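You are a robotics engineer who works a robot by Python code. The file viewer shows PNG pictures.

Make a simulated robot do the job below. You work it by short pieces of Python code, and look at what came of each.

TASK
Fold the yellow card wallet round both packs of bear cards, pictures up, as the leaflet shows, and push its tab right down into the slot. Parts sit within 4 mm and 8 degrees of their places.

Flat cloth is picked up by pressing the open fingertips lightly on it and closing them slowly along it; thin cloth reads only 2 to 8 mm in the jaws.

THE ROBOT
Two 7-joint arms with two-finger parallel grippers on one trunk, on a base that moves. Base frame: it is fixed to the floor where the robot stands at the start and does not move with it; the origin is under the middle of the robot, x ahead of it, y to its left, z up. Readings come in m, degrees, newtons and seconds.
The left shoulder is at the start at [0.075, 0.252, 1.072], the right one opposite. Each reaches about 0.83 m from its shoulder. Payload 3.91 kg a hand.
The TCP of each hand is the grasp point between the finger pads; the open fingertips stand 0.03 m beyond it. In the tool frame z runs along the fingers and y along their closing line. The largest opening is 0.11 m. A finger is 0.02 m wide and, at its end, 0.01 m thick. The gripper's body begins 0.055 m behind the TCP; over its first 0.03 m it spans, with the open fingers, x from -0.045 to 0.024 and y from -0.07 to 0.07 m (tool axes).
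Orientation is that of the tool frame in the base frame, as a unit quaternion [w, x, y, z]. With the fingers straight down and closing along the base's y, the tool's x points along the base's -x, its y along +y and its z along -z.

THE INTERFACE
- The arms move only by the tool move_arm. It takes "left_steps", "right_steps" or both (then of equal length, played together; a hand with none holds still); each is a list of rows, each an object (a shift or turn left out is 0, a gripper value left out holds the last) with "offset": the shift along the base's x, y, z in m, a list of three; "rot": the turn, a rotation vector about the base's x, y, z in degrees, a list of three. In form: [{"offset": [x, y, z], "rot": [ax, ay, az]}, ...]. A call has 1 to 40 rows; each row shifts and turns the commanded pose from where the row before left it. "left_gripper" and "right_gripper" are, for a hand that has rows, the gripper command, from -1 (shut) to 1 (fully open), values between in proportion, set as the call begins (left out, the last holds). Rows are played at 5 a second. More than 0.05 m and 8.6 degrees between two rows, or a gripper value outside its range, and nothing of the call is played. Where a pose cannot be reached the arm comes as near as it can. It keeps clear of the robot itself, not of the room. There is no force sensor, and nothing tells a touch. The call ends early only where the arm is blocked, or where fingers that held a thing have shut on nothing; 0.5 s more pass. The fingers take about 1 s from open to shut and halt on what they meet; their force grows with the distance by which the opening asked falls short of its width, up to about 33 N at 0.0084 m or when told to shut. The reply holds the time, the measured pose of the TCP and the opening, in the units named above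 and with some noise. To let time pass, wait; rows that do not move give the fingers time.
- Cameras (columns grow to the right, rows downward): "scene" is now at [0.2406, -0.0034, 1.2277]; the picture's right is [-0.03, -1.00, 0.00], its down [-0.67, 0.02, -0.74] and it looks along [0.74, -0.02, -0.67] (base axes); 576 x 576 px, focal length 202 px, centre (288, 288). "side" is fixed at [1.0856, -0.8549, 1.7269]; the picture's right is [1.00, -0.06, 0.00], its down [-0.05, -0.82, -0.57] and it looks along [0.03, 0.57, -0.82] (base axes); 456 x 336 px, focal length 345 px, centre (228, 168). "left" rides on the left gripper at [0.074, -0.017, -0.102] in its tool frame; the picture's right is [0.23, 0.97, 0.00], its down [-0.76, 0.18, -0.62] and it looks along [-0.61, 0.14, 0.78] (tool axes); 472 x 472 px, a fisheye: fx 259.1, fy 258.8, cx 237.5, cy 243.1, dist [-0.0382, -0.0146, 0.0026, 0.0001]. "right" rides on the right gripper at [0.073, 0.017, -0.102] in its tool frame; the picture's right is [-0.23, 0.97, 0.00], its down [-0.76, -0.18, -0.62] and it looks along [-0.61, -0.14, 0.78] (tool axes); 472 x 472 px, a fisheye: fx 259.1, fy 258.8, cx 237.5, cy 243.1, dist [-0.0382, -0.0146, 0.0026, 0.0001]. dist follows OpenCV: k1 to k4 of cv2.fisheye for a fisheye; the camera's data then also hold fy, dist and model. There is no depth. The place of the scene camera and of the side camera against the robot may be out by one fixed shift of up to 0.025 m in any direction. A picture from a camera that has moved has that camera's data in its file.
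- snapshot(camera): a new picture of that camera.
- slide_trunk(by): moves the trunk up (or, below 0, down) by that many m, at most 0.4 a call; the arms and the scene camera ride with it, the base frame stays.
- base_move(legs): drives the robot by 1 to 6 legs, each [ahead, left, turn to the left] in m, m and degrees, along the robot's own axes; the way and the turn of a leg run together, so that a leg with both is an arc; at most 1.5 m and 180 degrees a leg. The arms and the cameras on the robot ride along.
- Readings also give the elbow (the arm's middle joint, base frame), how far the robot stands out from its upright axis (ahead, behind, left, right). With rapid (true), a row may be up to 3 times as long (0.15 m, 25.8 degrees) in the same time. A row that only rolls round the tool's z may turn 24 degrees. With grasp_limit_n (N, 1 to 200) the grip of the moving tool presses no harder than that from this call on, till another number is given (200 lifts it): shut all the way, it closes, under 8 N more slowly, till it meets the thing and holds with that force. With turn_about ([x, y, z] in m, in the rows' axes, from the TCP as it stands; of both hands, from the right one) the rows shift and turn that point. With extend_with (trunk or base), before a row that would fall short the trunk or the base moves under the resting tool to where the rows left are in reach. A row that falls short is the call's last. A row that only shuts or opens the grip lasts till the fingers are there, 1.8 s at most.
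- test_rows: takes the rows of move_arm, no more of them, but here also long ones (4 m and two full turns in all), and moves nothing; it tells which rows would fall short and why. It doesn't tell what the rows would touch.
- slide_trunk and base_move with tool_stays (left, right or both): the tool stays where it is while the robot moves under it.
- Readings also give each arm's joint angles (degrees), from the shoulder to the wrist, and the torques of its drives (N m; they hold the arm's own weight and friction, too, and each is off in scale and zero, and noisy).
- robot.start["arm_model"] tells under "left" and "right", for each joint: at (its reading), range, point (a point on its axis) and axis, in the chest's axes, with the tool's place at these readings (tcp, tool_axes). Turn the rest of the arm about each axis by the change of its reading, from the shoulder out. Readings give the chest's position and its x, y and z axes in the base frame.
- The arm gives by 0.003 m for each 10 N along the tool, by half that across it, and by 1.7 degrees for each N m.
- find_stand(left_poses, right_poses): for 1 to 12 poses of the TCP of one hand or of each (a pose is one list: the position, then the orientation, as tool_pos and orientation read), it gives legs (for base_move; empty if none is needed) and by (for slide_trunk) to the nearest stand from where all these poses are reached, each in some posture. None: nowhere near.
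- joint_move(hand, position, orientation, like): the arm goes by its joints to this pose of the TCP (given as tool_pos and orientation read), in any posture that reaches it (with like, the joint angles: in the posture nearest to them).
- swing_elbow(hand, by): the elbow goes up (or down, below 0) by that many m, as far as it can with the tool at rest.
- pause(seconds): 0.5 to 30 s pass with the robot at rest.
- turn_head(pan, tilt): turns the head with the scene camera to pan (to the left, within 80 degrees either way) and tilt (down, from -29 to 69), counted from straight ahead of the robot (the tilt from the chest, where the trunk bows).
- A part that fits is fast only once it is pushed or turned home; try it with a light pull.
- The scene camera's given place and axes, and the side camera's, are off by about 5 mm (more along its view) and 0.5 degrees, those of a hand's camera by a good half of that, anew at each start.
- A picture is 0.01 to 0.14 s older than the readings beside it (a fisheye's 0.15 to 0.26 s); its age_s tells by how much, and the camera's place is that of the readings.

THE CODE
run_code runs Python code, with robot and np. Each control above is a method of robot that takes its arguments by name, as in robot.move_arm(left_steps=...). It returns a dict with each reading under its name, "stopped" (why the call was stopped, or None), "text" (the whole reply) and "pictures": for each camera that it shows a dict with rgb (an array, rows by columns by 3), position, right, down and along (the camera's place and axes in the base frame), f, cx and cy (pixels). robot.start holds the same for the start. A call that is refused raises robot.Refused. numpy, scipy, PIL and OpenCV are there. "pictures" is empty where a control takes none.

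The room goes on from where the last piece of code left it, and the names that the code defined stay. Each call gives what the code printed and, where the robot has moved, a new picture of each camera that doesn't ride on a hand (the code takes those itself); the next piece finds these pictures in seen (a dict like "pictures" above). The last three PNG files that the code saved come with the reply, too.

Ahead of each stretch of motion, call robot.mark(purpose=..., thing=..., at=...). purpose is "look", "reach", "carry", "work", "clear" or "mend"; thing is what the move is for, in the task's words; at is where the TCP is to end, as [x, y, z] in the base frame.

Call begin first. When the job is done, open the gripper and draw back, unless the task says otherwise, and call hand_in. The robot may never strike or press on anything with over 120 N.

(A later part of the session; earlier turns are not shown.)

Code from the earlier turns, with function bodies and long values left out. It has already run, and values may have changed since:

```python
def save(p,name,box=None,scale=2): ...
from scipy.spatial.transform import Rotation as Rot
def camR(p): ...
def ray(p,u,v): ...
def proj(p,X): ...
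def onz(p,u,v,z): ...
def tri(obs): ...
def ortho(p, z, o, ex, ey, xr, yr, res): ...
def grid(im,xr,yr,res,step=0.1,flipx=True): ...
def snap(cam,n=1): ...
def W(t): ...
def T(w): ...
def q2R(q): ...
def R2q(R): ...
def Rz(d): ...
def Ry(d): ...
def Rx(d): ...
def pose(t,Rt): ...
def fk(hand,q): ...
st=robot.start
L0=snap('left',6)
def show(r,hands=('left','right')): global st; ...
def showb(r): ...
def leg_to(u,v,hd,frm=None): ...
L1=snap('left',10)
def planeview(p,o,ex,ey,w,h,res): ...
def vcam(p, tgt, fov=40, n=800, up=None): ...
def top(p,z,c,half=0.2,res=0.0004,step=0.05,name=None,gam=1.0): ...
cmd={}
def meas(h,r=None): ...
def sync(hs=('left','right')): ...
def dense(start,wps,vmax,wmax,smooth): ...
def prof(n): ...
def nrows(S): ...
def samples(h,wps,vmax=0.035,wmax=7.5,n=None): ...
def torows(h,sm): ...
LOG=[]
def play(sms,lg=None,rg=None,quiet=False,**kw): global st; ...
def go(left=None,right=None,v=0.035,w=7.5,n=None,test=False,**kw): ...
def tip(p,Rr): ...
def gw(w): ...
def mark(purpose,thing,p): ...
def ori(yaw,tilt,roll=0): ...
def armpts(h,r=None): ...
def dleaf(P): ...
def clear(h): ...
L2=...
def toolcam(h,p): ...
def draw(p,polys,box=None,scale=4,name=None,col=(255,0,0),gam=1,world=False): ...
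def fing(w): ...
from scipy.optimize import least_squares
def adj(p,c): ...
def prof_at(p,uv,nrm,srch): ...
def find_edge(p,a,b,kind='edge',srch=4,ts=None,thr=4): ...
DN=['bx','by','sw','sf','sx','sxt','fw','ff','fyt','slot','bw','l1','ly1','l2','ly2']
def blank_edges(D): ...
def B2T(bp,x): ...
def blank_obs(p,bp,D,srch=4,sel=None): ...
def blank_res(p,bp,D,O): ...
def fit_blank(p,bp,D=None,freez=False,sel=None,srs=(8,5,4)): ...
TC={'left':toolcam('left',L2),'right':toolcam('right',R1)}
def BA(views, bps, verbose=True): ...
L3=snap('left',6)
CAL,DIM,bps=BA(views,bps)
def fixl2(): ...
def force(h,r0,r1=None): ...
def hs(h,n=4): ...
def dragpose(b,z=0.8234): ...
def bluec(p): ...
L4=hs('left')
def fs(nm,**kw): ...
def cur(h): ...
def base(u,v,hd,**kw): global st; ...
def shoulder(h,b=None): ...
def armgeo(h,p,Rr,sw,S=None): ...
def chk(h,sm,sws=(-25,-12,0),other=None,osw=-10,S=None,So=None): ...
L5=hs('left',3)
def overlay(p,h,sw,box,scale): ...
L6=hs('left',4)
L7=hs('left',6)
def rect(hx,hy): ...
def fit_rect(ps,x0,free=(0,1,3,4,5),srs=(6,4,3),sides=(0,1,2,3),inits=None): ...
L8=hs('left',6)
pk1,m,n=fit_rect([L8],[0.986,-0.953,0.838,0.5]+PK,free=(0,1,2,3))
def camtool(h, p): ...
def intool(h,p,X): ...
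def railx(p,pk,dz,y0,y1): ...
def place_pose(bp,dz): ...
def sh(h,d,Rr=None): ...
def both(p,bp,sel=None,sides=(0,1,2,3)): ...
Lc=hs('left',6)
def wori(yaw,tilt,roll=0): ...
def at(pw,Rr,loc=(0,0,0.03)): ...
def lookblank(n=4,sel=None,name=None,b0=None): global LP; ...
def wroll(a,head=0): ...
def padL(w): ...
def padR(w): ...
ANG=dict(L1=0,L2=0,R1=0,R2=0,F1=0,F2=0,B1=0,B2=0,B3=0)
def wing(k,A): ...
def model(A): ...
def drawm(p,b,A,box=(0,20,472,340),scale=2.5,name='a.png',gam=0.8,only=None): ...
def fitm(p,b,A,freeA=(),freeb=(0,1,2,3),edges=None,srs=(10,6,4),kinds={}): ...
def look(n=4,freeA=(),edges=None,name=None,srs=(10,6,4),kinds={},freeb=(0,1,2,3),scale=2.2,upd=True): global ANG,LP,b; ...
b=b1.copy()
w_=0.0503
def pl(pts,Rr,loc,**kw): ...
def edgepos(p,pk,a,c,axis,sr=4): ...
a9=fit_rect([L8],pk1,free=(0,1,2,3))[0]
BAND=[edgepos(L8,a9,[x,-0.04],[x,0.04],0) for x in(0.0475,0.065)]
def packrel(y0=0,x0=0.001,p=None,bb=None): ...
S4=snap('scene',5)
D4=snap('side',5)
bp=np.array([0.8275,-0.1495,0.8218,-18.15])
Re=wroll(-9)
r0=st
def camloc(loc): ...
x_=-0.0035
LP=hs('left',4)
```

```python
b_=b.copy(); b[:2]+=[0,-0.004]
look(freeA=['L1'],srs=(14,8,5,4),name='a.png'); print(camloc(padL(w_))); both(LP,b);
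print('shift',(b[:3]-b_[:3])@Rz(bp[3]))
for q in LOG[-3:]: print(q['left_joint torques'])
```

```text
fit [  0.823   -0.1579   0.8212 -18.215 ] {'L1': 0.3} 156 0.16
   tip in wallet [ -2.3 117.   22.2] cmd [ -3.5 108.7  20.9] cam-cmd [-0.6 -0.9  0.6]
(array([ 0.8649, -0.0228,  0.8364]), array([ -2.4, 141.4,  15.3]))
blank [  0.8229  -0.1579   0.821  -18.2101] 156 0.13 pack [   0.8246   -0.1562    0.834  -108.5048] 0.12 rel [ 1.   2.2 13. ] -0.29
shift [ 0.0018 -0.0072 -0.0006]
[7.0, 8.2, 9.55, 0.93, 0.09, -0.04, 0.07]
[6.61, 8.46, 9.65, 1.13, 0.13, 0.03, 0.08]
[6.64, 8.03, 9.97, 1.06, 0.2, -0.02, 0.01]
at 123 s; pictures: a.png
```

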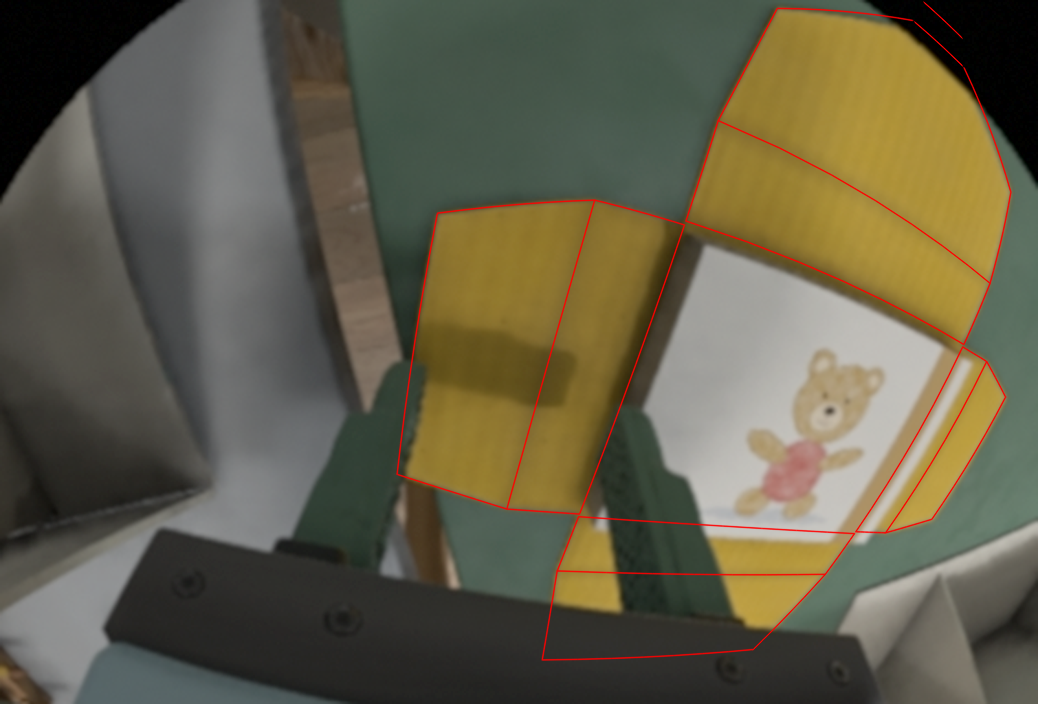

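```python
bp=np.array([0.8243,-0.1572,0.8218,-18.2])
def g3(s,w,phi,dz,Y1=0.0705,X1=0.0625,psi=19):
    # s=+1 left wing, -1 right wing; the inner finger's back corner stands on the lid's wall panel
    Rr=Rz(bp[3])@Rx(s*phi)@ori(s*psi,0)
    return at([X1,s*Y1,dz],Rr,(-0.01,s*(w/2+0.01),0.03))
def inw(ps,loc): return ((ps[0]+np.array(loc,float)@ps[1].T-bp[:3])@Rz(bp[3])*1000).round(1)
BODY=np.array([[x,y,z] for x in(-0.045,0.024) for y in(-0.065,0.065) for z in(-0.055,-0.085)])
w_=0.074
print(inw(g3(1,w_,-1.2,0),[(-0.01,-w_/2,0.03),(-0.01,w_/2,0.03)]), inw(g3(1,0.067,50,0),BODY)[:,2].min())
wp=[g3(1,w_,-1.2,0.025),g3(1,w_,-1.2,0.005)]
chk('left',samples('left',wp+[g3(1,0.067,50,0)]),sws=(0,15))
go(left=wp+[g3(1,0.067,25,0),g3(1,0.067,50,0)],test=True)
mark('reach','left side flap of the wallet',wp[-1][0])
go(left=wp,v=0.022,lg=gw(w_)); r0=st
look(); print(camloc((-0.01,-w_/2,0.03)),camloc((-0.01,w_/2+0.01,0.03)))
```

```text
[[ 35.2 149.9  -1.7]
 [ 59.2  80.   -0.2]] 30.3
sw 0 leaf 0.115 (row 11 pt 18) other arm 0.381 (row 0) ext 0.534
sw 15 leaf 0.116 (row 11 pt 18) other arm 0.381 (row 0) ext 0.534
12 every row is in reach
stopped: None clock 124.4
left T [ 0.9133 -0.0625  0.8551] z [-0.009 -0.017 -1.   ] y [ 0.014 -1.     0.016] w 0.0742 elb [0.682 0.075 1.197]
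   q [67.9, 76.0, -87.5, 78.1, -90.5, 60.9, 36.9] tau [8.66, 6.26, 9.62, 0.46, 0.03, -0.13, 0.05]
   err left [-1.9 -0.5 -0.7] [ 0.19  0.15 -0.03]
fit [  0.8219  -0.1582   0.8201 -18.304 ] {} 109 0.26
   tip in wallet [ 56.4 117.9   6.2] cmd [ 56.7 118.2   4. ] cam-cmd [-2.4 -1.4  0.6]
(array([ 0.902 , -0.0271,  0.8229]), array([ 34.9, 149.6,   2.8])) (array([ 0.9032, -0.1111,  0.8242]), array([62.3, 70.2,  4. ]))
at 124 s; pictures: scene, side
```

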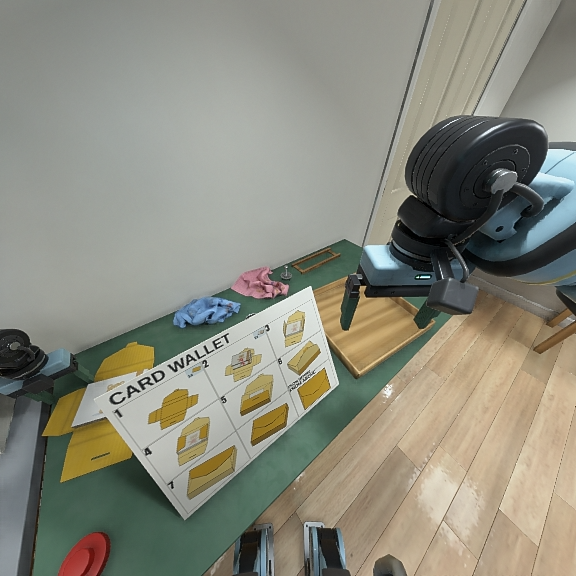

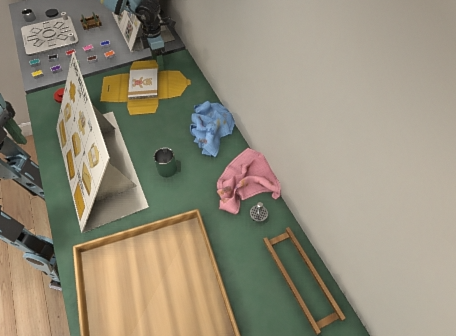

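```python
mark('work','left side flap of the wallet',g3(1,0.067,50,0)[0])
go(left=[g3(1,w_,-1.2,-0.0032)],v=0.006); print(force('left',r0))
go(left=[g3(1,0.0688,-1.2,-0.0032)],n=3,lg=gw(0.064),grasp_limit_n=6); print(force('left',r0))
w_=st['left_gripper_width']; look(freeA=['L1'],name='a.png'); print(camloc((-0.01,-w_/2,0.03)),camloc((-0.01,w_/2+0.01,0.03)))
```

```text
stopped: None clock 125.2
left T [ 0.9146 -0.0623  0.8515] z [-0.01  -0.019 -1.   ] y [ 0.012 -1.     0.018] w 0.0742 elb [0.685 0.071 1.195]
   q [67.2, 75.4, -87.5, 77.0, -90.0, 60.1, 36.1] tau [7.24, 5.46, 7.22, 0.86, -0.27, -0.22, 0.0]
   err left [-0.6 -0.2  3.9] [ 0.07  0.17 -0.14]
[-0.7 -0.3  6.5]
stopped: None clock 126.5
left T [ 0.9139 -0.0638  0.8506] z [-0.004 -0.022 -1.   ] y [ 0.014 -1.     0.022] w 0.0679 elb [0.682 0.074 1.194]
   q [67.2, 75.6, -87.4, 77.2, -90.2, 59.9, 36.3] tau [7.6, 2.96, 7.86, 2.02, 0.56, -0.54, 0.18]
   err left [-1.4  0.8  3. ] [-0.1  -0.15 -0.03]
[0.3 3.6 6.8]
fit [  0.8232  -0.1575   0.8188 -17.2021] {'L1': -0.5} 102 0.34
   tip in wallet [ 58.5 117.4   2.5] cmd [ 57.5 115.7  -4.1] cam-cmd [-1.4  2.5  3.6]
(array([ 0.9034, -0.0289,  0.8176]), array([ 38.6, 146.5,  -1.2])) (array([ 0.9043, -0.1068,  0.8192]), array([62.5, 72.4,  0.4]))
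at 127 s; pictures: scene, side, a.png
```

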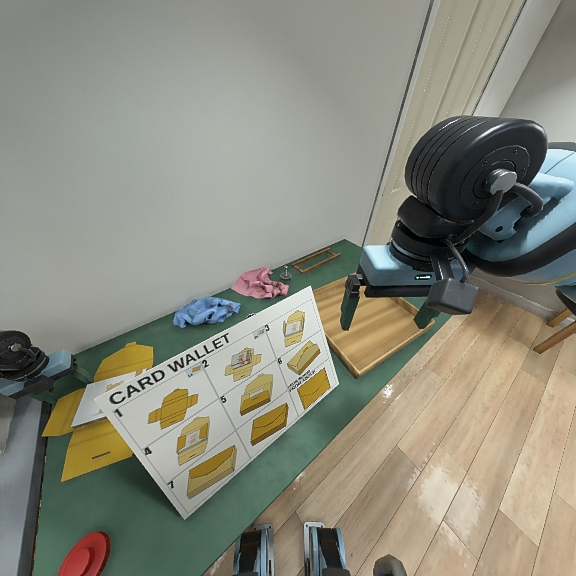

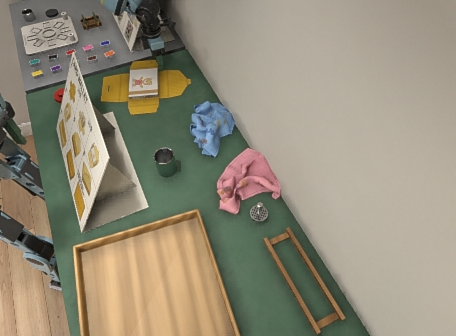

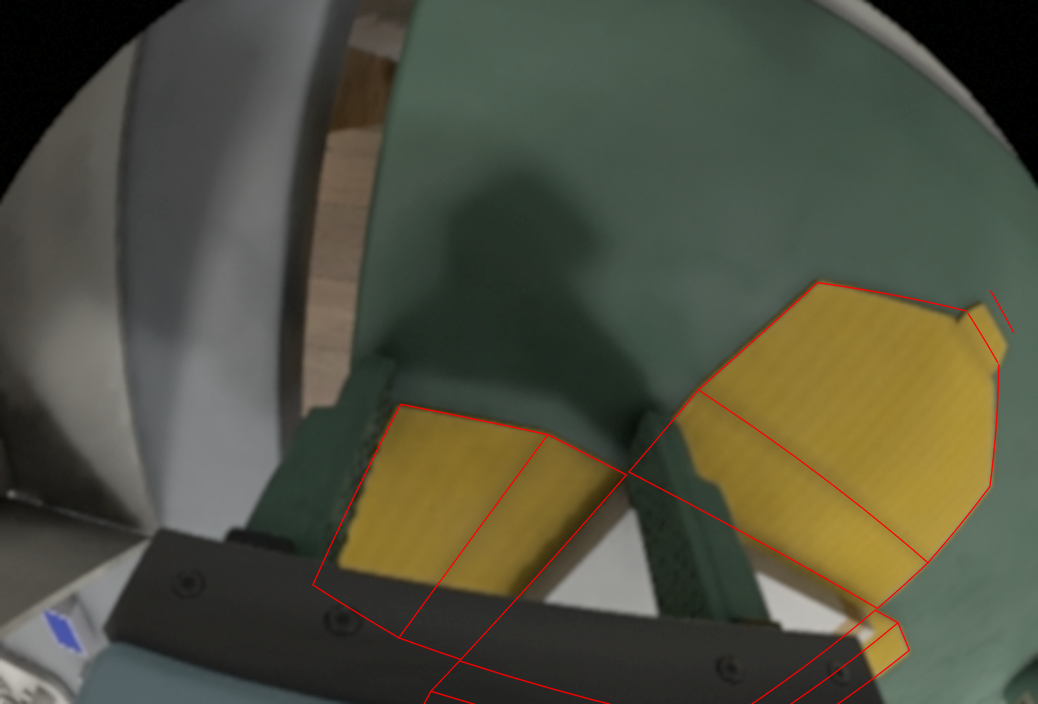

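```python
play({'left':[g3(1,0.0672,ph,-0.0035) for ph in(1,5,11,17,22)]}); print(force('left',r0))
w_=st['left_gripper_width']; LP=hs('left',4); draw(LP,[],(0,20,472,340),2.2,'a.png');
```

```text
stopped: None clock 127.9
left T [ 0.9099 -0.0792  0.865 ] z [ 0.118  0.354 -0.928] y [ 0.04  -0.935 -0.351] w 0.063 elb [0.701 0.05  1.185]
   q [71.7, 70.5, -90.9, 86.6, -116.8, 76.0, 60.2] tau [9.59, 4.25, 8.69, 0.68, -0.33, 0.27, 0.02]
   err left [-0.6  0.5  2.2] [-0.16 -0.14  0.23]
[ 0.3 -0.2 -1.3]
at 128 s; pictures: scene, side, a.png
```

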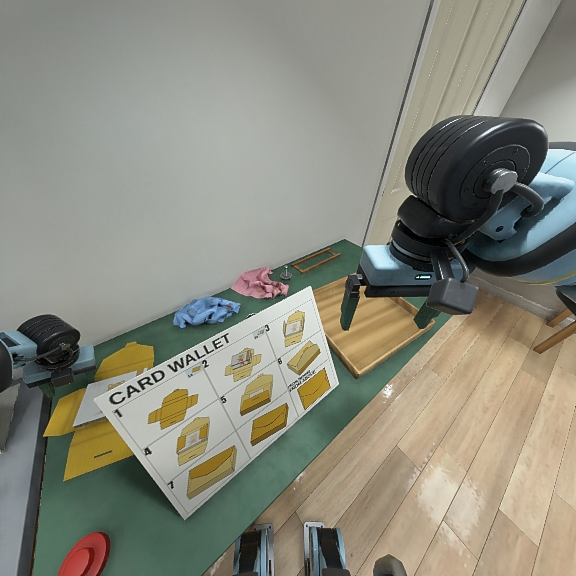

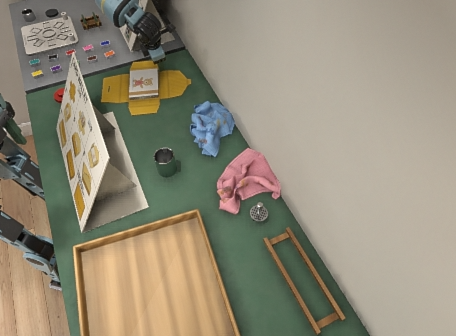

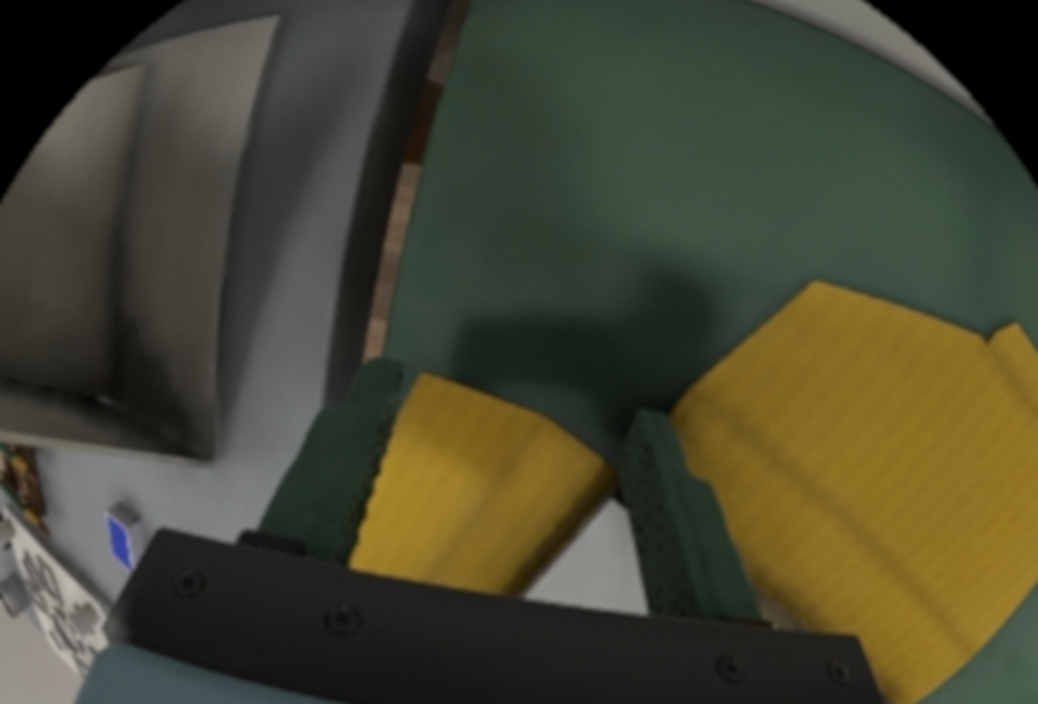

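```python
bs=b.copy()
for a in(0,12,24):
    b=bs+[-0.002,-0.002,0,3]; ANG['L1']=a; look(freeA=['L1'],srs=(16,10,6,4),upd=False,name='abc'[a//12]+'.png',scale=1.5)
b=bs; ANG['L1']=0
```

```text
fit [  0.8241  -0.1592   0.8183 -16.3931] {'L1': 0.5} 97 0.29
   tip in wallet [ 60.2 111.8  20.4] cmd [ 57.8 111.7  13.2] cam-cmd [-0.7  0.1  3.6]
fit [  0.8242  -0.1592   0.8183 -16.4157] {'L1': 0.9} 99 0.32
   tip in wallet [ 60.1 111.8  20.3] cmd [ 57.8 111.7  13.2] cam-cmd [-0.7  0.1  3.6]
fit [  0.8241  -0.1592   0.8182 -16.3931] {'L1': 0.6} 98 0.33
   tip in wallet [ 60.2 111.8  20.4] cmd [ 57.8 111.7  13.2] cam-cmd [-0.7  0.1  3.6]
at 128 s; pictures: a.png, b.png, c.png
```

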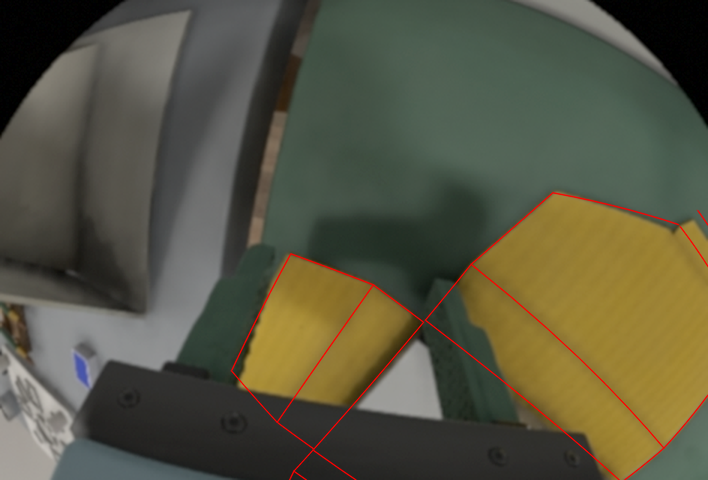

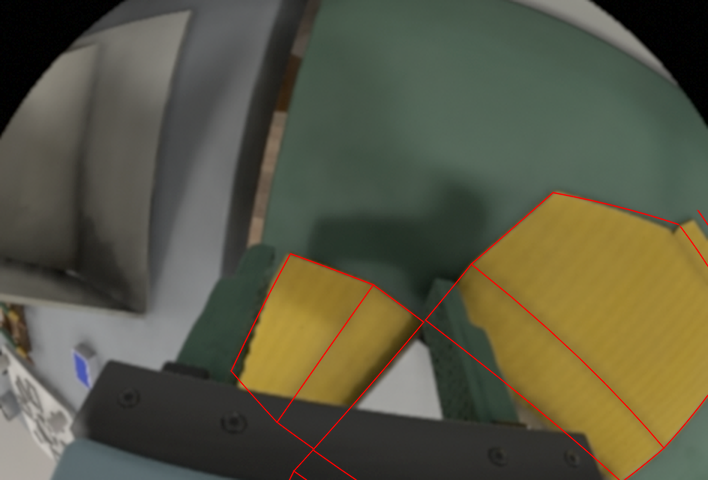

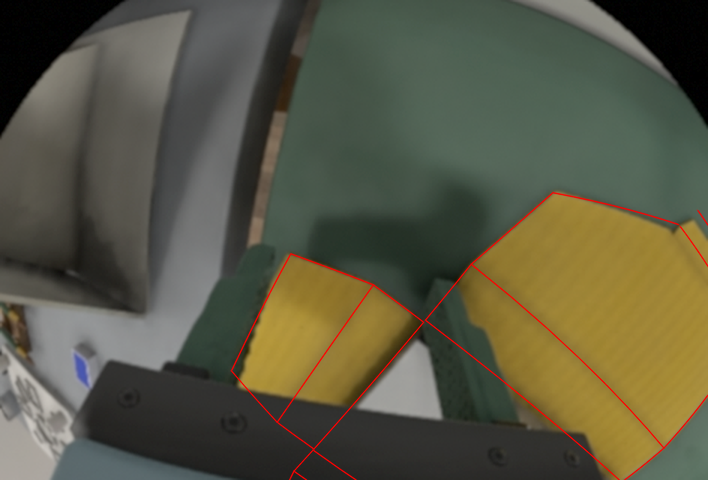

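```python
def fedges(w,hx=0.0094,zt=0.0293):
    E=[]
    for s in(-1,1): E+=[([-hx,s*w/2,-0.012],[-hx,s*w/2,zt]),([-hx,s*w/2,zt],[hx,s*w/2,zt]),([hx,s*w/2,zt],[hx,s*(w/2+0.004),zt])]
    return np.array(E)
FI=[(L1,0.1102),(L3,0.0603),(L4,0.0601),(L5,0.0305),(L6,0.11),(L7,0.11),(L0,0.1102),(LP,0.063)]
FO=[]
for p,w in FI:
    tc=adj(toolcam('left',p),CAL['left']); tc.pop('f32',None); o=[]
    for i,(e0,e1) in enumerate(fedges(w)):
        ob=find_edge(tc,e0,e1,'edge',3,thr=11,ts=np.linspace(0.2,0.8,6) if i%3<2 else [0.55,0.7])
        FO+=[(w,i,t,*uv,*nr) for t,uv,nr in ob]
        o.append((len(ob),round(float(np.mean([(uv-proj(tc,e0+t*(e1-e0)))@nr for t,uv,nr in ob])),2) if ob else None))
    print(w,o)
FO=np.array(FO)
def fres(c,hx,zt,dw):
    tc=adj(TC['left'],c); X=[]
    for w,i,t in FO[:,:3]:
        e=fedges(w+dw,hx,zt)[int(i)]; X.append(e[0]+t*(e[1]-e[0]))
    return ((proj(tc,np.array(X))-FO[:,3:5])*FO[:,5:7]).sum(1)
for fixdw in(0,1):
    s=least_squares(lambda x:np.r_[fres(x[:6],x[6],0.03,x[7])/0.3,(x[3:6]-CAL['left'][3:])/np.radians(0.15),x[7]/(1e-5 if fixdw else 0.01)],np.r_[CAL['left'],0.0095,0.],loss='soft_l1',x_scale='jac')
    print((s.x[:3]*1000).round(2),np.degrees(s.x[3:6]).round(2),s.x[6:],s.cost,np.median(np.abs(s.fun[:-4]))*0.3)
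    if not fixdw: cf=s.x
print(CAL['left'][:3]*1000,np.degrees(CAL['left'][3:]))
```

```text
0.1102 [(6, 0.14), (6, 0.02), (2, 0.43), (6, -0.35), (5, -0.37), (2, -0.16)]
0.0603 [(5, -0.16), (6, -0.13), (2, 0.35), (6, 0.69), (6, 0.75), (2, -0.08)]
0.0601 [(6, -0.23), (6, -0.12), (2, 0.38), (4, 0.74), (0, None), (2, -0.14)]
0.0305 [(0, None), (1, 1.68), (1, 1.37), (0, None), (0, None), (0, None)]
0.11 [(6, 0.03), (6, 0.08), (0, None), (6, -0.14), (6, -0.11), (0, None)]
0.11 [(3, 0.11), (4, 0.24), (0, None), (6, -0.2), (6, -0.19), (0, None)]
0.1102 [(6, 0.26), (6, 0.19), (2, 0.41), (6, -0.2), (6, -0.66), (2, 0.16)]
0.063 [(6, -0.41), (5, 0.89), (0, None), (5, 0.17), (1, -0.03), (2, -0.82)]
[ 1.22 -2.13 -3.51] [0.2  0.07 0.08] [0.0096 0.0013] 67.45851543495347 0.13366114352934957
[ 1.91 -2.27 -1.61] [ 0.23 -0.16  0.1 ] [0.0095 0.    ] 93.13099574955658 0.1395593881859363
[ 2.5764 -2.0639 -2.0138] [ 0.1894 -0.4002  0.1298]
at 128 s; pictures: none, as the robot has not moved
```

```python
def unadj(p,c):
    q=dict(p); R2=camR(p); Rc=R2@Rot.from_rotvec(c[3:6]).as_matrix().T; q['position']=np.array(p['position'])-Rc@c[:3]; q['right'],q['down'],q['along']=Rc.T; return q
c_old=CAL['left'].copy()
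raw=[(L1,0,bps[0]),(L2,0,bps[0]),(L3,0,bps[0]),(unadj(L4,c_old),1,[0.8313,-0.1806,0.8193,-14.38]),(unadj(L6,c_old),2,[0.8206,-0.1686,0.8161,-16.34]),(unadj(Lc,c_old),2,[0.8216,-0.1682,0.8191,-16.41])]
V=[(p,fit_blank(adj(p,c_old),b0,freez=True)[1],k) for p,k,b0 in raw]
DF=[k for k in DN if k!='ly2']
x0=np.r_[c_old,0.0095,0.0012,[DIM[k] for k in DF],0.821,bps[0][[0,1,3]],0.8313,-0.1806,-14.38,0.8216,-0.1682,-16.41,np.zeros(6*len(V))]
def un2(x):
    D=dict(zip(DF,x[8:22])); D['ly2']=0.016; bb=x[23:32].reshape(3,3); return x[:6],D,np.c_[bb[:,:2],np.full(3,x[22]),bb[:,2]],x[32:].reshape(-1,6)
def f2(x):
    c,D,bb,nz=un2(x); e=fres(c,x[6],0.03,x[7])/0.4; R_=[np.sign(e)*np.sqrt(np.log1p(e**2)),c[:3]/0.004,c[3:]/np.radians(0.5)]
    for j,((p,O,k),n_) in enumerate(zip(V,nz)):
        pa=adj(p,c+n_); e=blank_res(pa,bb[k],D,O)/0.6; R_+=[np.sign(e)*np.sqrt(np.log1p(e**2)),n_[:3]/0.001,n_[3:]/np.radians([0.2,0.2,0.5])]
        if j==3:
            tc=adj(TC['left'],c); Rt=camR(pa)@camR(tc).T; o=pa['position']-Rt@tc['position']
            R_.append([((o+Rt@[-0.01,0,0.03])[2]-bb[k][2]+0.0002)/0.0003])
    return np.concatenate(R_)
s=least_squares(f2,x0,x_scale='jac'); c,D,bb,nz=un2(s.x)
print((c[:3]*1000).round(2),np.degrees(c[3:]).round(2),s.x[6:8]); print({k:round(float(v)*1000,1) for k,v in D.items()}); print(bb); print(np.c_[nz[:,:3]*1000,np.degrees(nz[:,3:])].round(2))
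CAL['left']=c.copy(); DIM=D
def camloc(loc):
    o,Rt=camtool('left',LP); X=o+Rt@np.array(loc); return ((X-b[:3])@Rz(b[3])*1000).round(1)
b=np.array([0.8241,-0.1592,0.8215,-16.4]); look(freeA=['L1'],name='a.png'); w_=0.0643; print(camloc((-0.01,w_/2+0.01,0.03)))
both(adj(unadj(Lc,c_old),c),bb[2],sides=(0,1,2));
```

```text
[ 1.88 -2.08 -3.95] [ 0.19 -0.16  0.07] [0.0096 0.0016]
{'bx': 56.6, 'by': 76.9, 'sw': 27.8, 'sf': 40.2, 'sx': 55.2, 'sxt': 43.5, 'fw': 30.3, 'ff': 66.3, 'fyt': 65.7, 'slot': 42.3, 'bw': 33.0, 'l1': 46.0, 'ly1': 69.1, 'l2': 74.1, 'ly2': 16.0}
[[  0.8841  -0.3479   0.8226  -2.9003]
 [  0.8319  -0.1803   0.8226 -14.2362]
 [  0.8224  -0.1691   0.8226 -16.165 ]]
[[-0.58 -0.4   1.06  0.16  0.24 -0.37]
 [-0.16  0.37 -1.25 -0.2  -0.52  1.11]
 [ 0.08  0.37  0.81 -0.17 -0.08 -0.61]
 [ 0.02  0.03 -0.16  0.03 -0.03 -0.01]
 [ 0.17 -0.01  0.18  0.09 -0.03 -0.12]
 [-0.01  0.35 -0.45  0.08 -0.13 -0.18]]
fit [  0.8267  -0.1593   0.8212 -16.402 ] {'L1': 2.1} 104 0.27
   tip in wallet [ 57.7 111.2  17.4] cmd [ 57.8 111.7  13.2] cam-cmd [-0.7  0.1  3.6]
[60.8 71.1  1.2]
blank [  0.8216  -0.1689   0.8221 -16.2424] 161 0.14 pack [   0.8232   -0.1681    0.834  -106.1831] 0.04 rel [ 1.2  1.3 11.8] 0.06
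at 128 s; pictures: a.png
```

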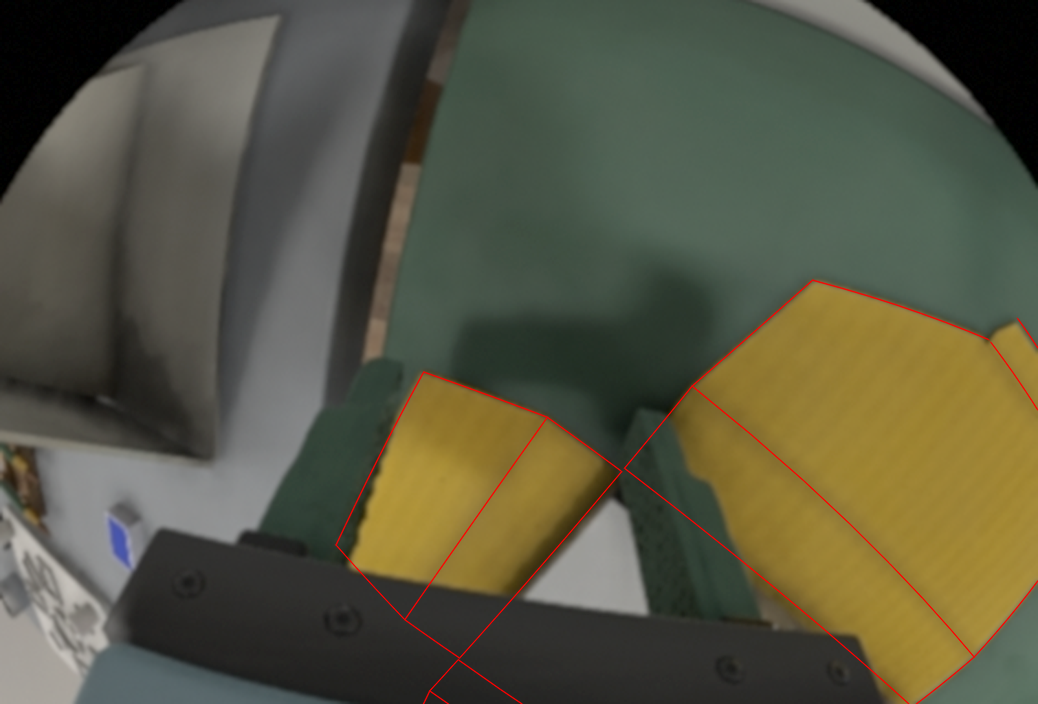

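```python
ANG['L1']=0; DW=0.0016
cur_=inw(cmd['left'],(-0.01,0.063/2+0.01,0.03)); print(cur_)
# keep the inner finger where it stands; reckon in the blank's new pose
bp=np.array([0.8265,-0.1590,0.8218,-16.6])
play({'left':[g3(1,0.0735,ph,dz,Y1=0.0690) for ph,dz in((17,0.001),(10,0.003),(3,0.003),(-0.9,0.002),(-0.9,-0.001),(-0.9,-0.0032))]},lg=gw(0.072),grasp_limit_n=200); print(force('left',r0))
w_=st['left_gripper_width']+DW; look(); print(camloc((-0.01,-w_/2,0.03)),camloc((-0.01,w_/2+0.01,0.03)))
```

```text
[61.8 72.3 -2.8]
stopped: None clock 129.2
left T [ 0.9133 -0.0627  0.8507] z [-0.    -0.014 -1.   ] y [ 0.042 -0.999  0.014] w 0.0716 elb [0.683 0.073 1.191]
   q [66.0, 75.7, -86.0, 77.8, -91.3, 60.2, 38.7] tau [6.82, 5.44, 8.03, 1.31, 0.24, 0.05, 0.03]
   err left [-0.9  0.4  2.8] [ 0.05 -0.24  0.02]
[1.6 0.5 3.9]
fit [  0.8267  -0.1613   0.8215 -17.0379] {} 113 0.22
   tip in wallet [ 54.5 120.   -0.2] cmd [ 56.7 116.5  -3.9] cam-cmd [-0.2  1.   3.4]
[ 32.9 151.2  -0.7] [60.6 72.7  0.5]
at 129 s; pictures: scene, side
```

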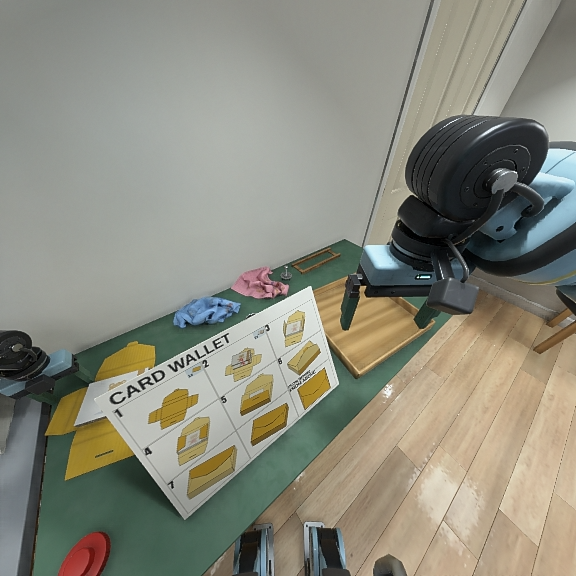

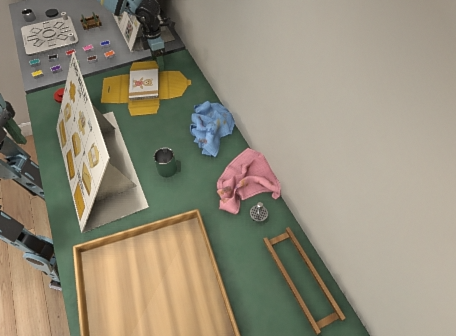

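```python
go(left=[g3(1,0.0655,-1.0,-0.0038,Y1=0.0690)],n=2,lg=gw(0.0615),grasp_limit_n=9); print(force('left',r0))
w_=st['left_gripper_width']+DW; look(6,freeA=['L1']); print(camloc((-0.01,-w_/2,0.03)),camloc((-0.01,w_/2+0.01,0.03)))
draw(LP,[],(130,140,330,280),6,'a.png',gam=0.7);
```

```text
stopped: None clock 130.2
left T [ 0.9139 -0.0661  0.8509] z [-0.005 -0.017 -1.   ] y [ 0.044 -0.999  0.017] w 0.0637 elb [0.684 0.074 1.19 ]
   q [66.1, 75.3, -85.8, 77.5, -91.1, 60.5, 38.8] tau [7.19, 3.35, 7.56, 1.56, 0.49, -0.5, 0.1]
   err left [-0.6  1.1  3.7] [-0.04  0.    0.13]
[0.1 2.9 7.4]
fit [  0.8258  -0.1621   0.8218 -16.027 ] {'L1': -0.4} 108 0.19
   tip in wallet [ 57.  116.9  -0.6] cmd [ 58.  112.7  -4.6] cam-cmd [-1.5  2.1  4. ]
[ 37.1 144.6  -1. ] [61.  73.3  0.1]
at 130 s; pictures: scene, side, a.png
```

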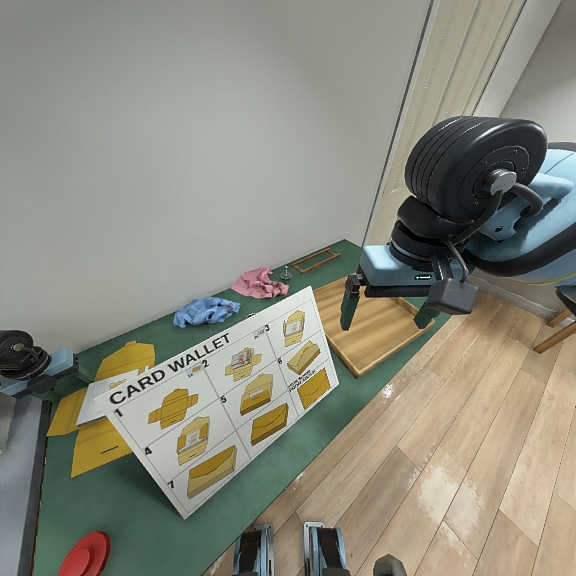

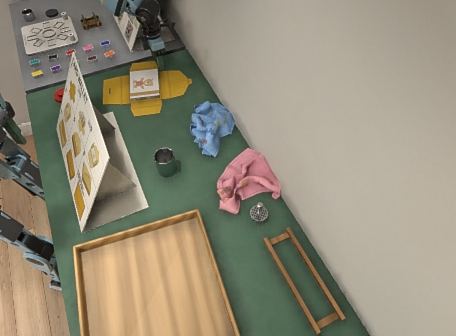

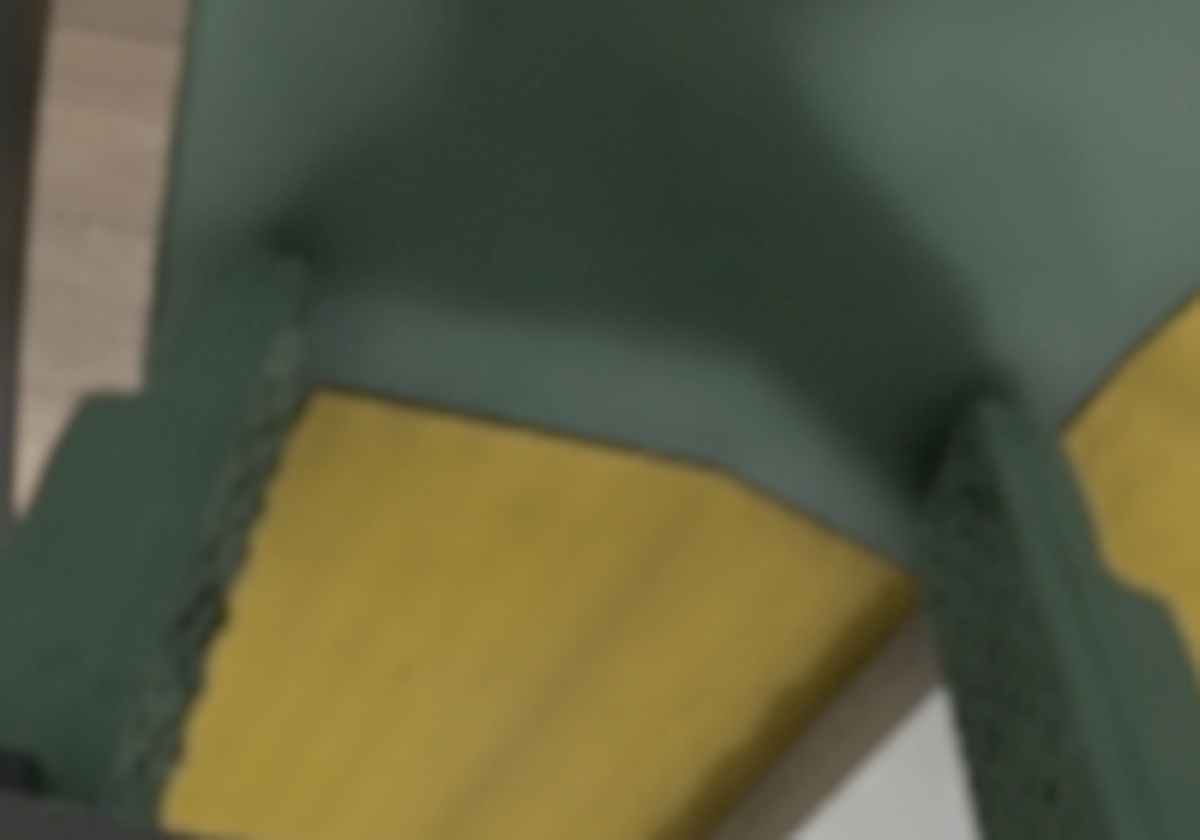

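```python
play({'left':[g3(1,0.0652,ph,-0.0038,Y1=0.0690) for ph in(0.5,3,6)]}); print(force('left',r0))
w_=st['left_gripper_width']+DW; ANG['L1']=3; look(4,freeA=['L1'],srs=(12,8,5,4)); print(camloc((-0.01,-w_/2,0.03)),camloc((-0.01,w_/2+0.01,0.03)))
draw(LP,[],(130,140,330,280),5,'a.png',gam=0.7);
```

```text
stopped: None clock 131.1
left T [ 0.9119 -0.0711  0.8554] z [ 0.034  0.094 -0.995] y [ 0.046 -0.995 -0.092] w 0.0618 elb [0.688 0.069 1.193]
   q [67.8, 74.5, -86.8, 81.5, -100.5, 64.0, 47.4] tau [7.19, 4.6, 6.84, 2.05, 0.41, -0.03, 0.03]
   err left [-1.5 -0.1  3. ] [-0.39 -0.25  0.13]
[2.1 1.2 5.3]
fit [  0.8293  -0.1694   0.8182 -12.6103] {'L1': 4.4} 123 0.42
   tip in wallet [ 60.2 117.3   7.3] cmd [ 58.1 112.3   0.8] cam-cmd [-0.7  0.   3. ]
[ 42.3 145.1   9.9] [61.4 74.6  3. ]
at 131 s; pictures: scene, side, a.png
```

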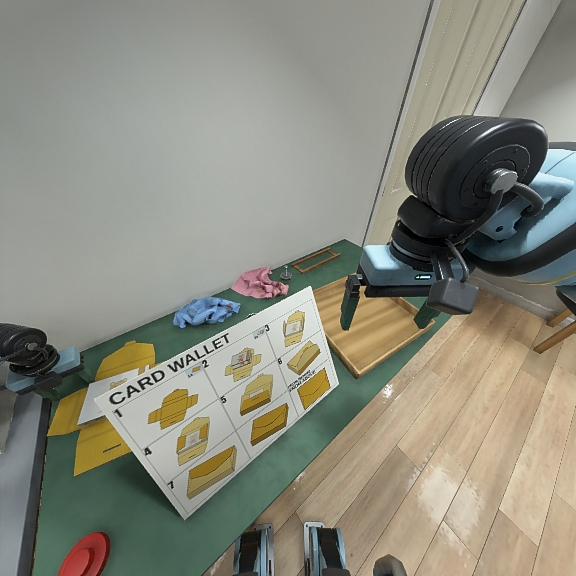

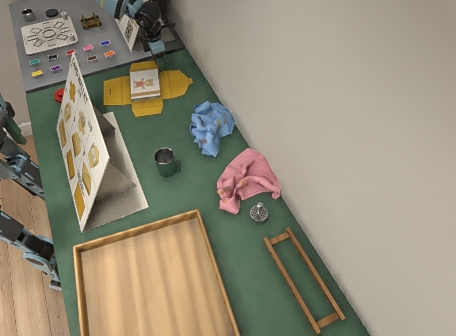

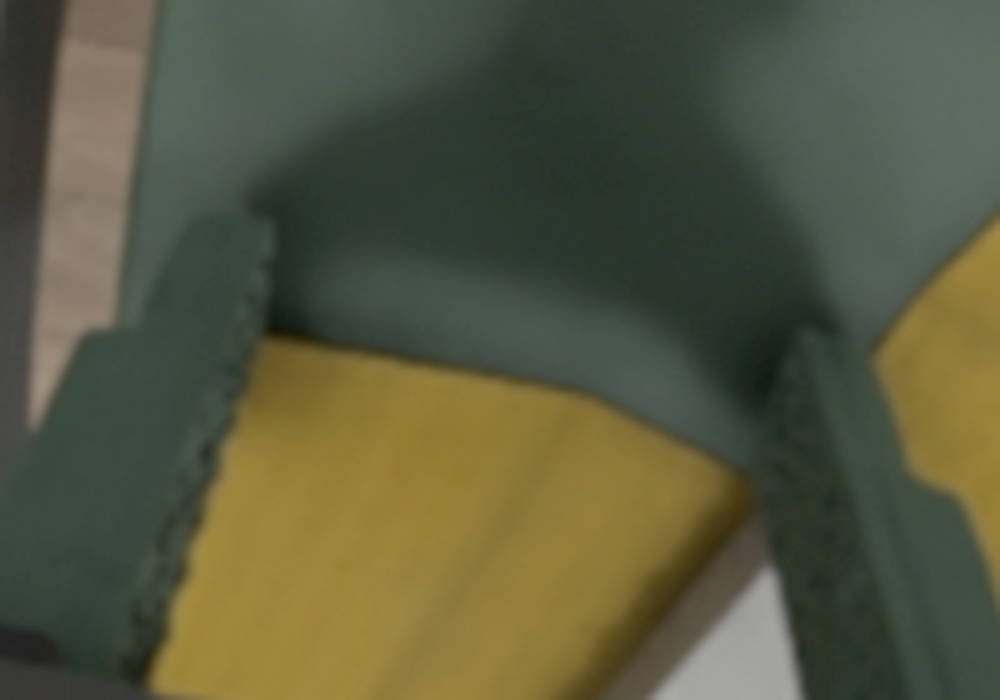

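```python
ANG['L1']=0; b[2]=0.8222; look(freeb=(0,1,3))
bp=np.r_[b[0]+0.001,b[1],0.8218,b[3]]
def g1(k,w,phi,dz,r1,t=0.0):
    # wing k; the inner finger's back edge stands at r1 from the centre, t along the crease; phi>0 leans the wrist inward
    rz={'L':0,'R':0,'F':90,'B':90}[k]; s={'L':1,'R':-1,'F':1,'B':-1}[k]
    if k in'FB' and FLIP: rz=-90; s=-s
    Rr=Rz(bp[3]+rz)@Rx(s*phi)@ori(0,0)
    return at(Rz(rz)@[t,s*r1,dz],Rr,(0,s*(w/2+0.01),0.03))
FLIP=True
mark('work','left side flap of the wallet',g1('L',0.047,30,0,0.087)[0])
sm=samples('left',[sh('left',[0,0,0.009]),g1('L',0.052,-2,0.007,0.087,0.05),g1('L',0.052,-2,0.006,0.087,0.015),g1('L',0.052,-2,0.002,0.087,0.012)],0.018,6)
play({'left':sm[:2]},quiet=True); play({'left':sm[2:]},lg=gw(0.0504),grasp_limit_n=200); r0=st
w_=st['left_gripper_width']+DW; look(); print(camloc((0,-w_/2,0.03)),camloc((0,w_/2+0.01,0.03))); print((Rz(-b[3])@camtool('left',LP)[1])[:,1]); packrel(0.002)
```

```text
fit [  0.8299  -0.1679   0.8222 -12.4566] {} 113 0.92
   tip in wallet [ 60.3 115.6   3.3] cmd [ 58.1 112.3   0.8] cam-cmd [-0.7  0.   3. ]
stopped: None clock 133.5
left T [ 0.8681 -0.0505  0.8518] z [-0.009 -0.035 -0.999] y [-0.209 -0.977  0.036] w 0.0502 elb [0.658 0.11  1.211]
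   q [62.7, 83.0, -86.5, 89.5, -92.5, 56.1, 28.7] tau [6.76, 6.6, 9.66, 0.85, 0.17, -0.06, 0.03]
   err left [-1.3 -1.1 -0.7] [-0.05  0.07  0.38]
fit [  0.83    -0.1671   0.8226 -12.7058] {} 116 0.37
   tip in wallet [ 10.5 122.    0. ] cmd [ 12.  123.    0.7] cam-cmd [-2.   0.   0.1]
[ 10.2 147.9  -0.8] [10.8 86.2  1.2]
[ 0.0095 -0.9994  0.0332]
   pack Y [ 5.4 -3.9] X [-0.3  0.6]
at 133 s; pictures: scene, side
```

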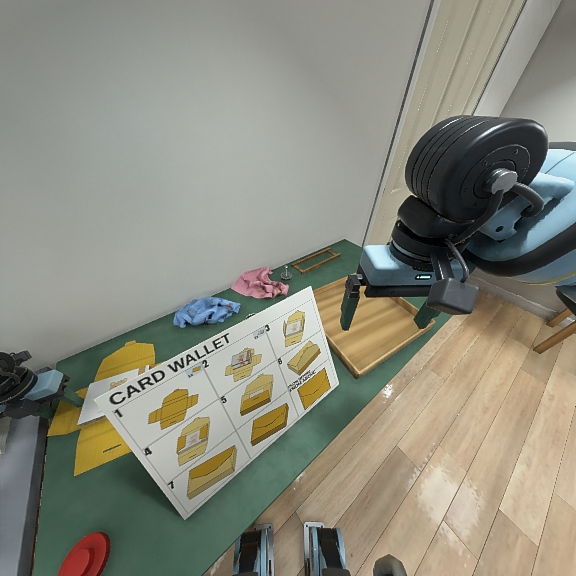

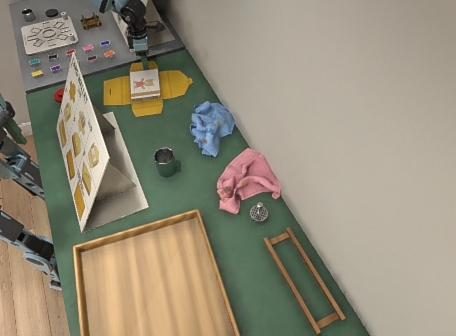

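```python
bp[3]-=0.4
go(left=[g1('L',0.052,-1.7,-0.003,0.087,0.012)],n=2,quiet=True); print(force('left',r0))
go(left=[g1('L',0.0485,-1.7,-0.003,0.087,0.012)],n=2,lg=gw(0.045),grasp_limit_n=8); print(force('left',r0))
w_=st['left_gripper_width']+DW; look(6); print(camloc((0,-w_/2,0.03)),camloc((0,w_/2+0.01,0.03)))
Lpre=LP; draw(LP,[],(110,80,350,300),4,'a.png',gam=0.7);
```

```text
[-4.  -0.5  8.4]
stopped: None clock 135.3
left T [ 0.8674 -0.0515  0.8509] z [-0.011 -0.03  -0.999] y [-0.215 -0.976  0.032] w 0.046 elb [0.658 0.102 1.21 ]
   q [62.6, 82.6, -86.4, 89.0, -92.6, 56.3, 28.4] tau [5.17, 4.8, 7.95, 1.52, 0.29, -0.86, -0.01]
   err left [-2.3 -0.   3.1] [-0.06  0.28  0.43]
[-1.8  2.4  8.6]
fit [  0.8299  -0.167    0.8231 -12.9024] {} 111 0.27
   tip in wallet [ 10.5 120.9  -1.1] cmd [ 12.  121.2  -4. ] cam-cmd [-2.3  1.1  4.2]
[ 10.3 144.7  -1.8] [10.7 87.2  0. ]
at 135 s; pictures: scene, side, a.png
```

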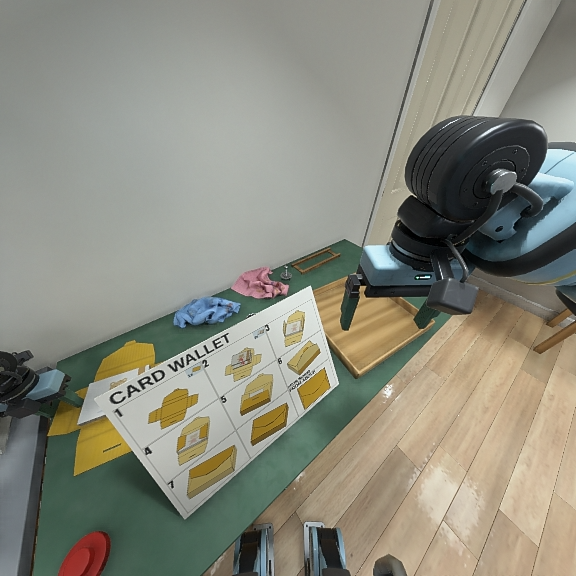

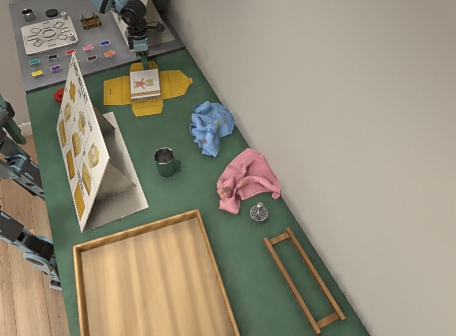

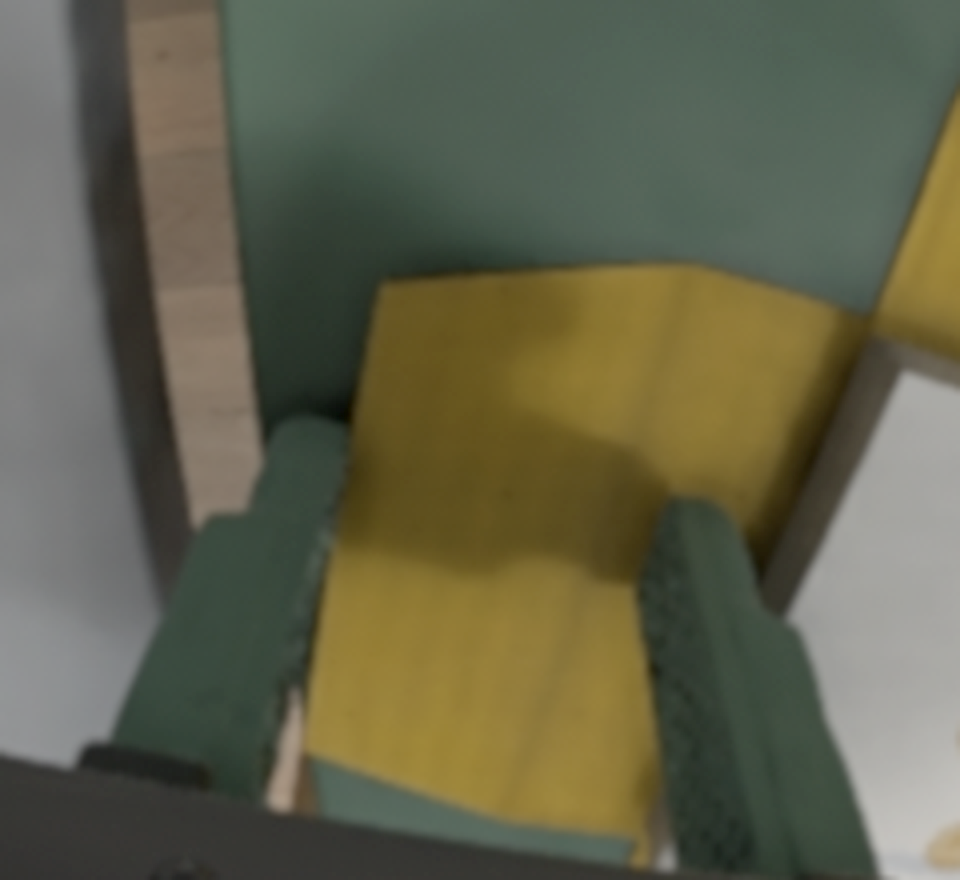

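```python
play({'left':[g1('L',0.0476,ph,-0.0035,0.087,0.012) for ph in(0.5,4,9,14)]},lg=gw(0.0415),grasp_limit_n=5); print(force('left',r0))
w_=st['left_gripper_width']+DW; LP=hs('left',4); draw(LP,[],(110,80,350,300),4,'a.png',gam=0.7);
```

```text
stopped: None clock 136.8
left T [ 0.8658 -0.0638  0.8584] z [ 0.055  0.228 -0.972] y [-0.209 -0.949 -0.235] w 0.0403 elb [0.675 0.085 1.201]
   q [68.3, 78.5, -90.8, 94.7, -110.8, 68.6, 45.6] tau [6.2, 4.9, 8.02, 1.16, -0.07, -0.18, 0.03]
   err left [-1.8 -2.9  2.8] [-0.48 -0.17  0.35]
[-0.9  0.   4.6]
at 137 s; pictures: scene, side, a.png
```

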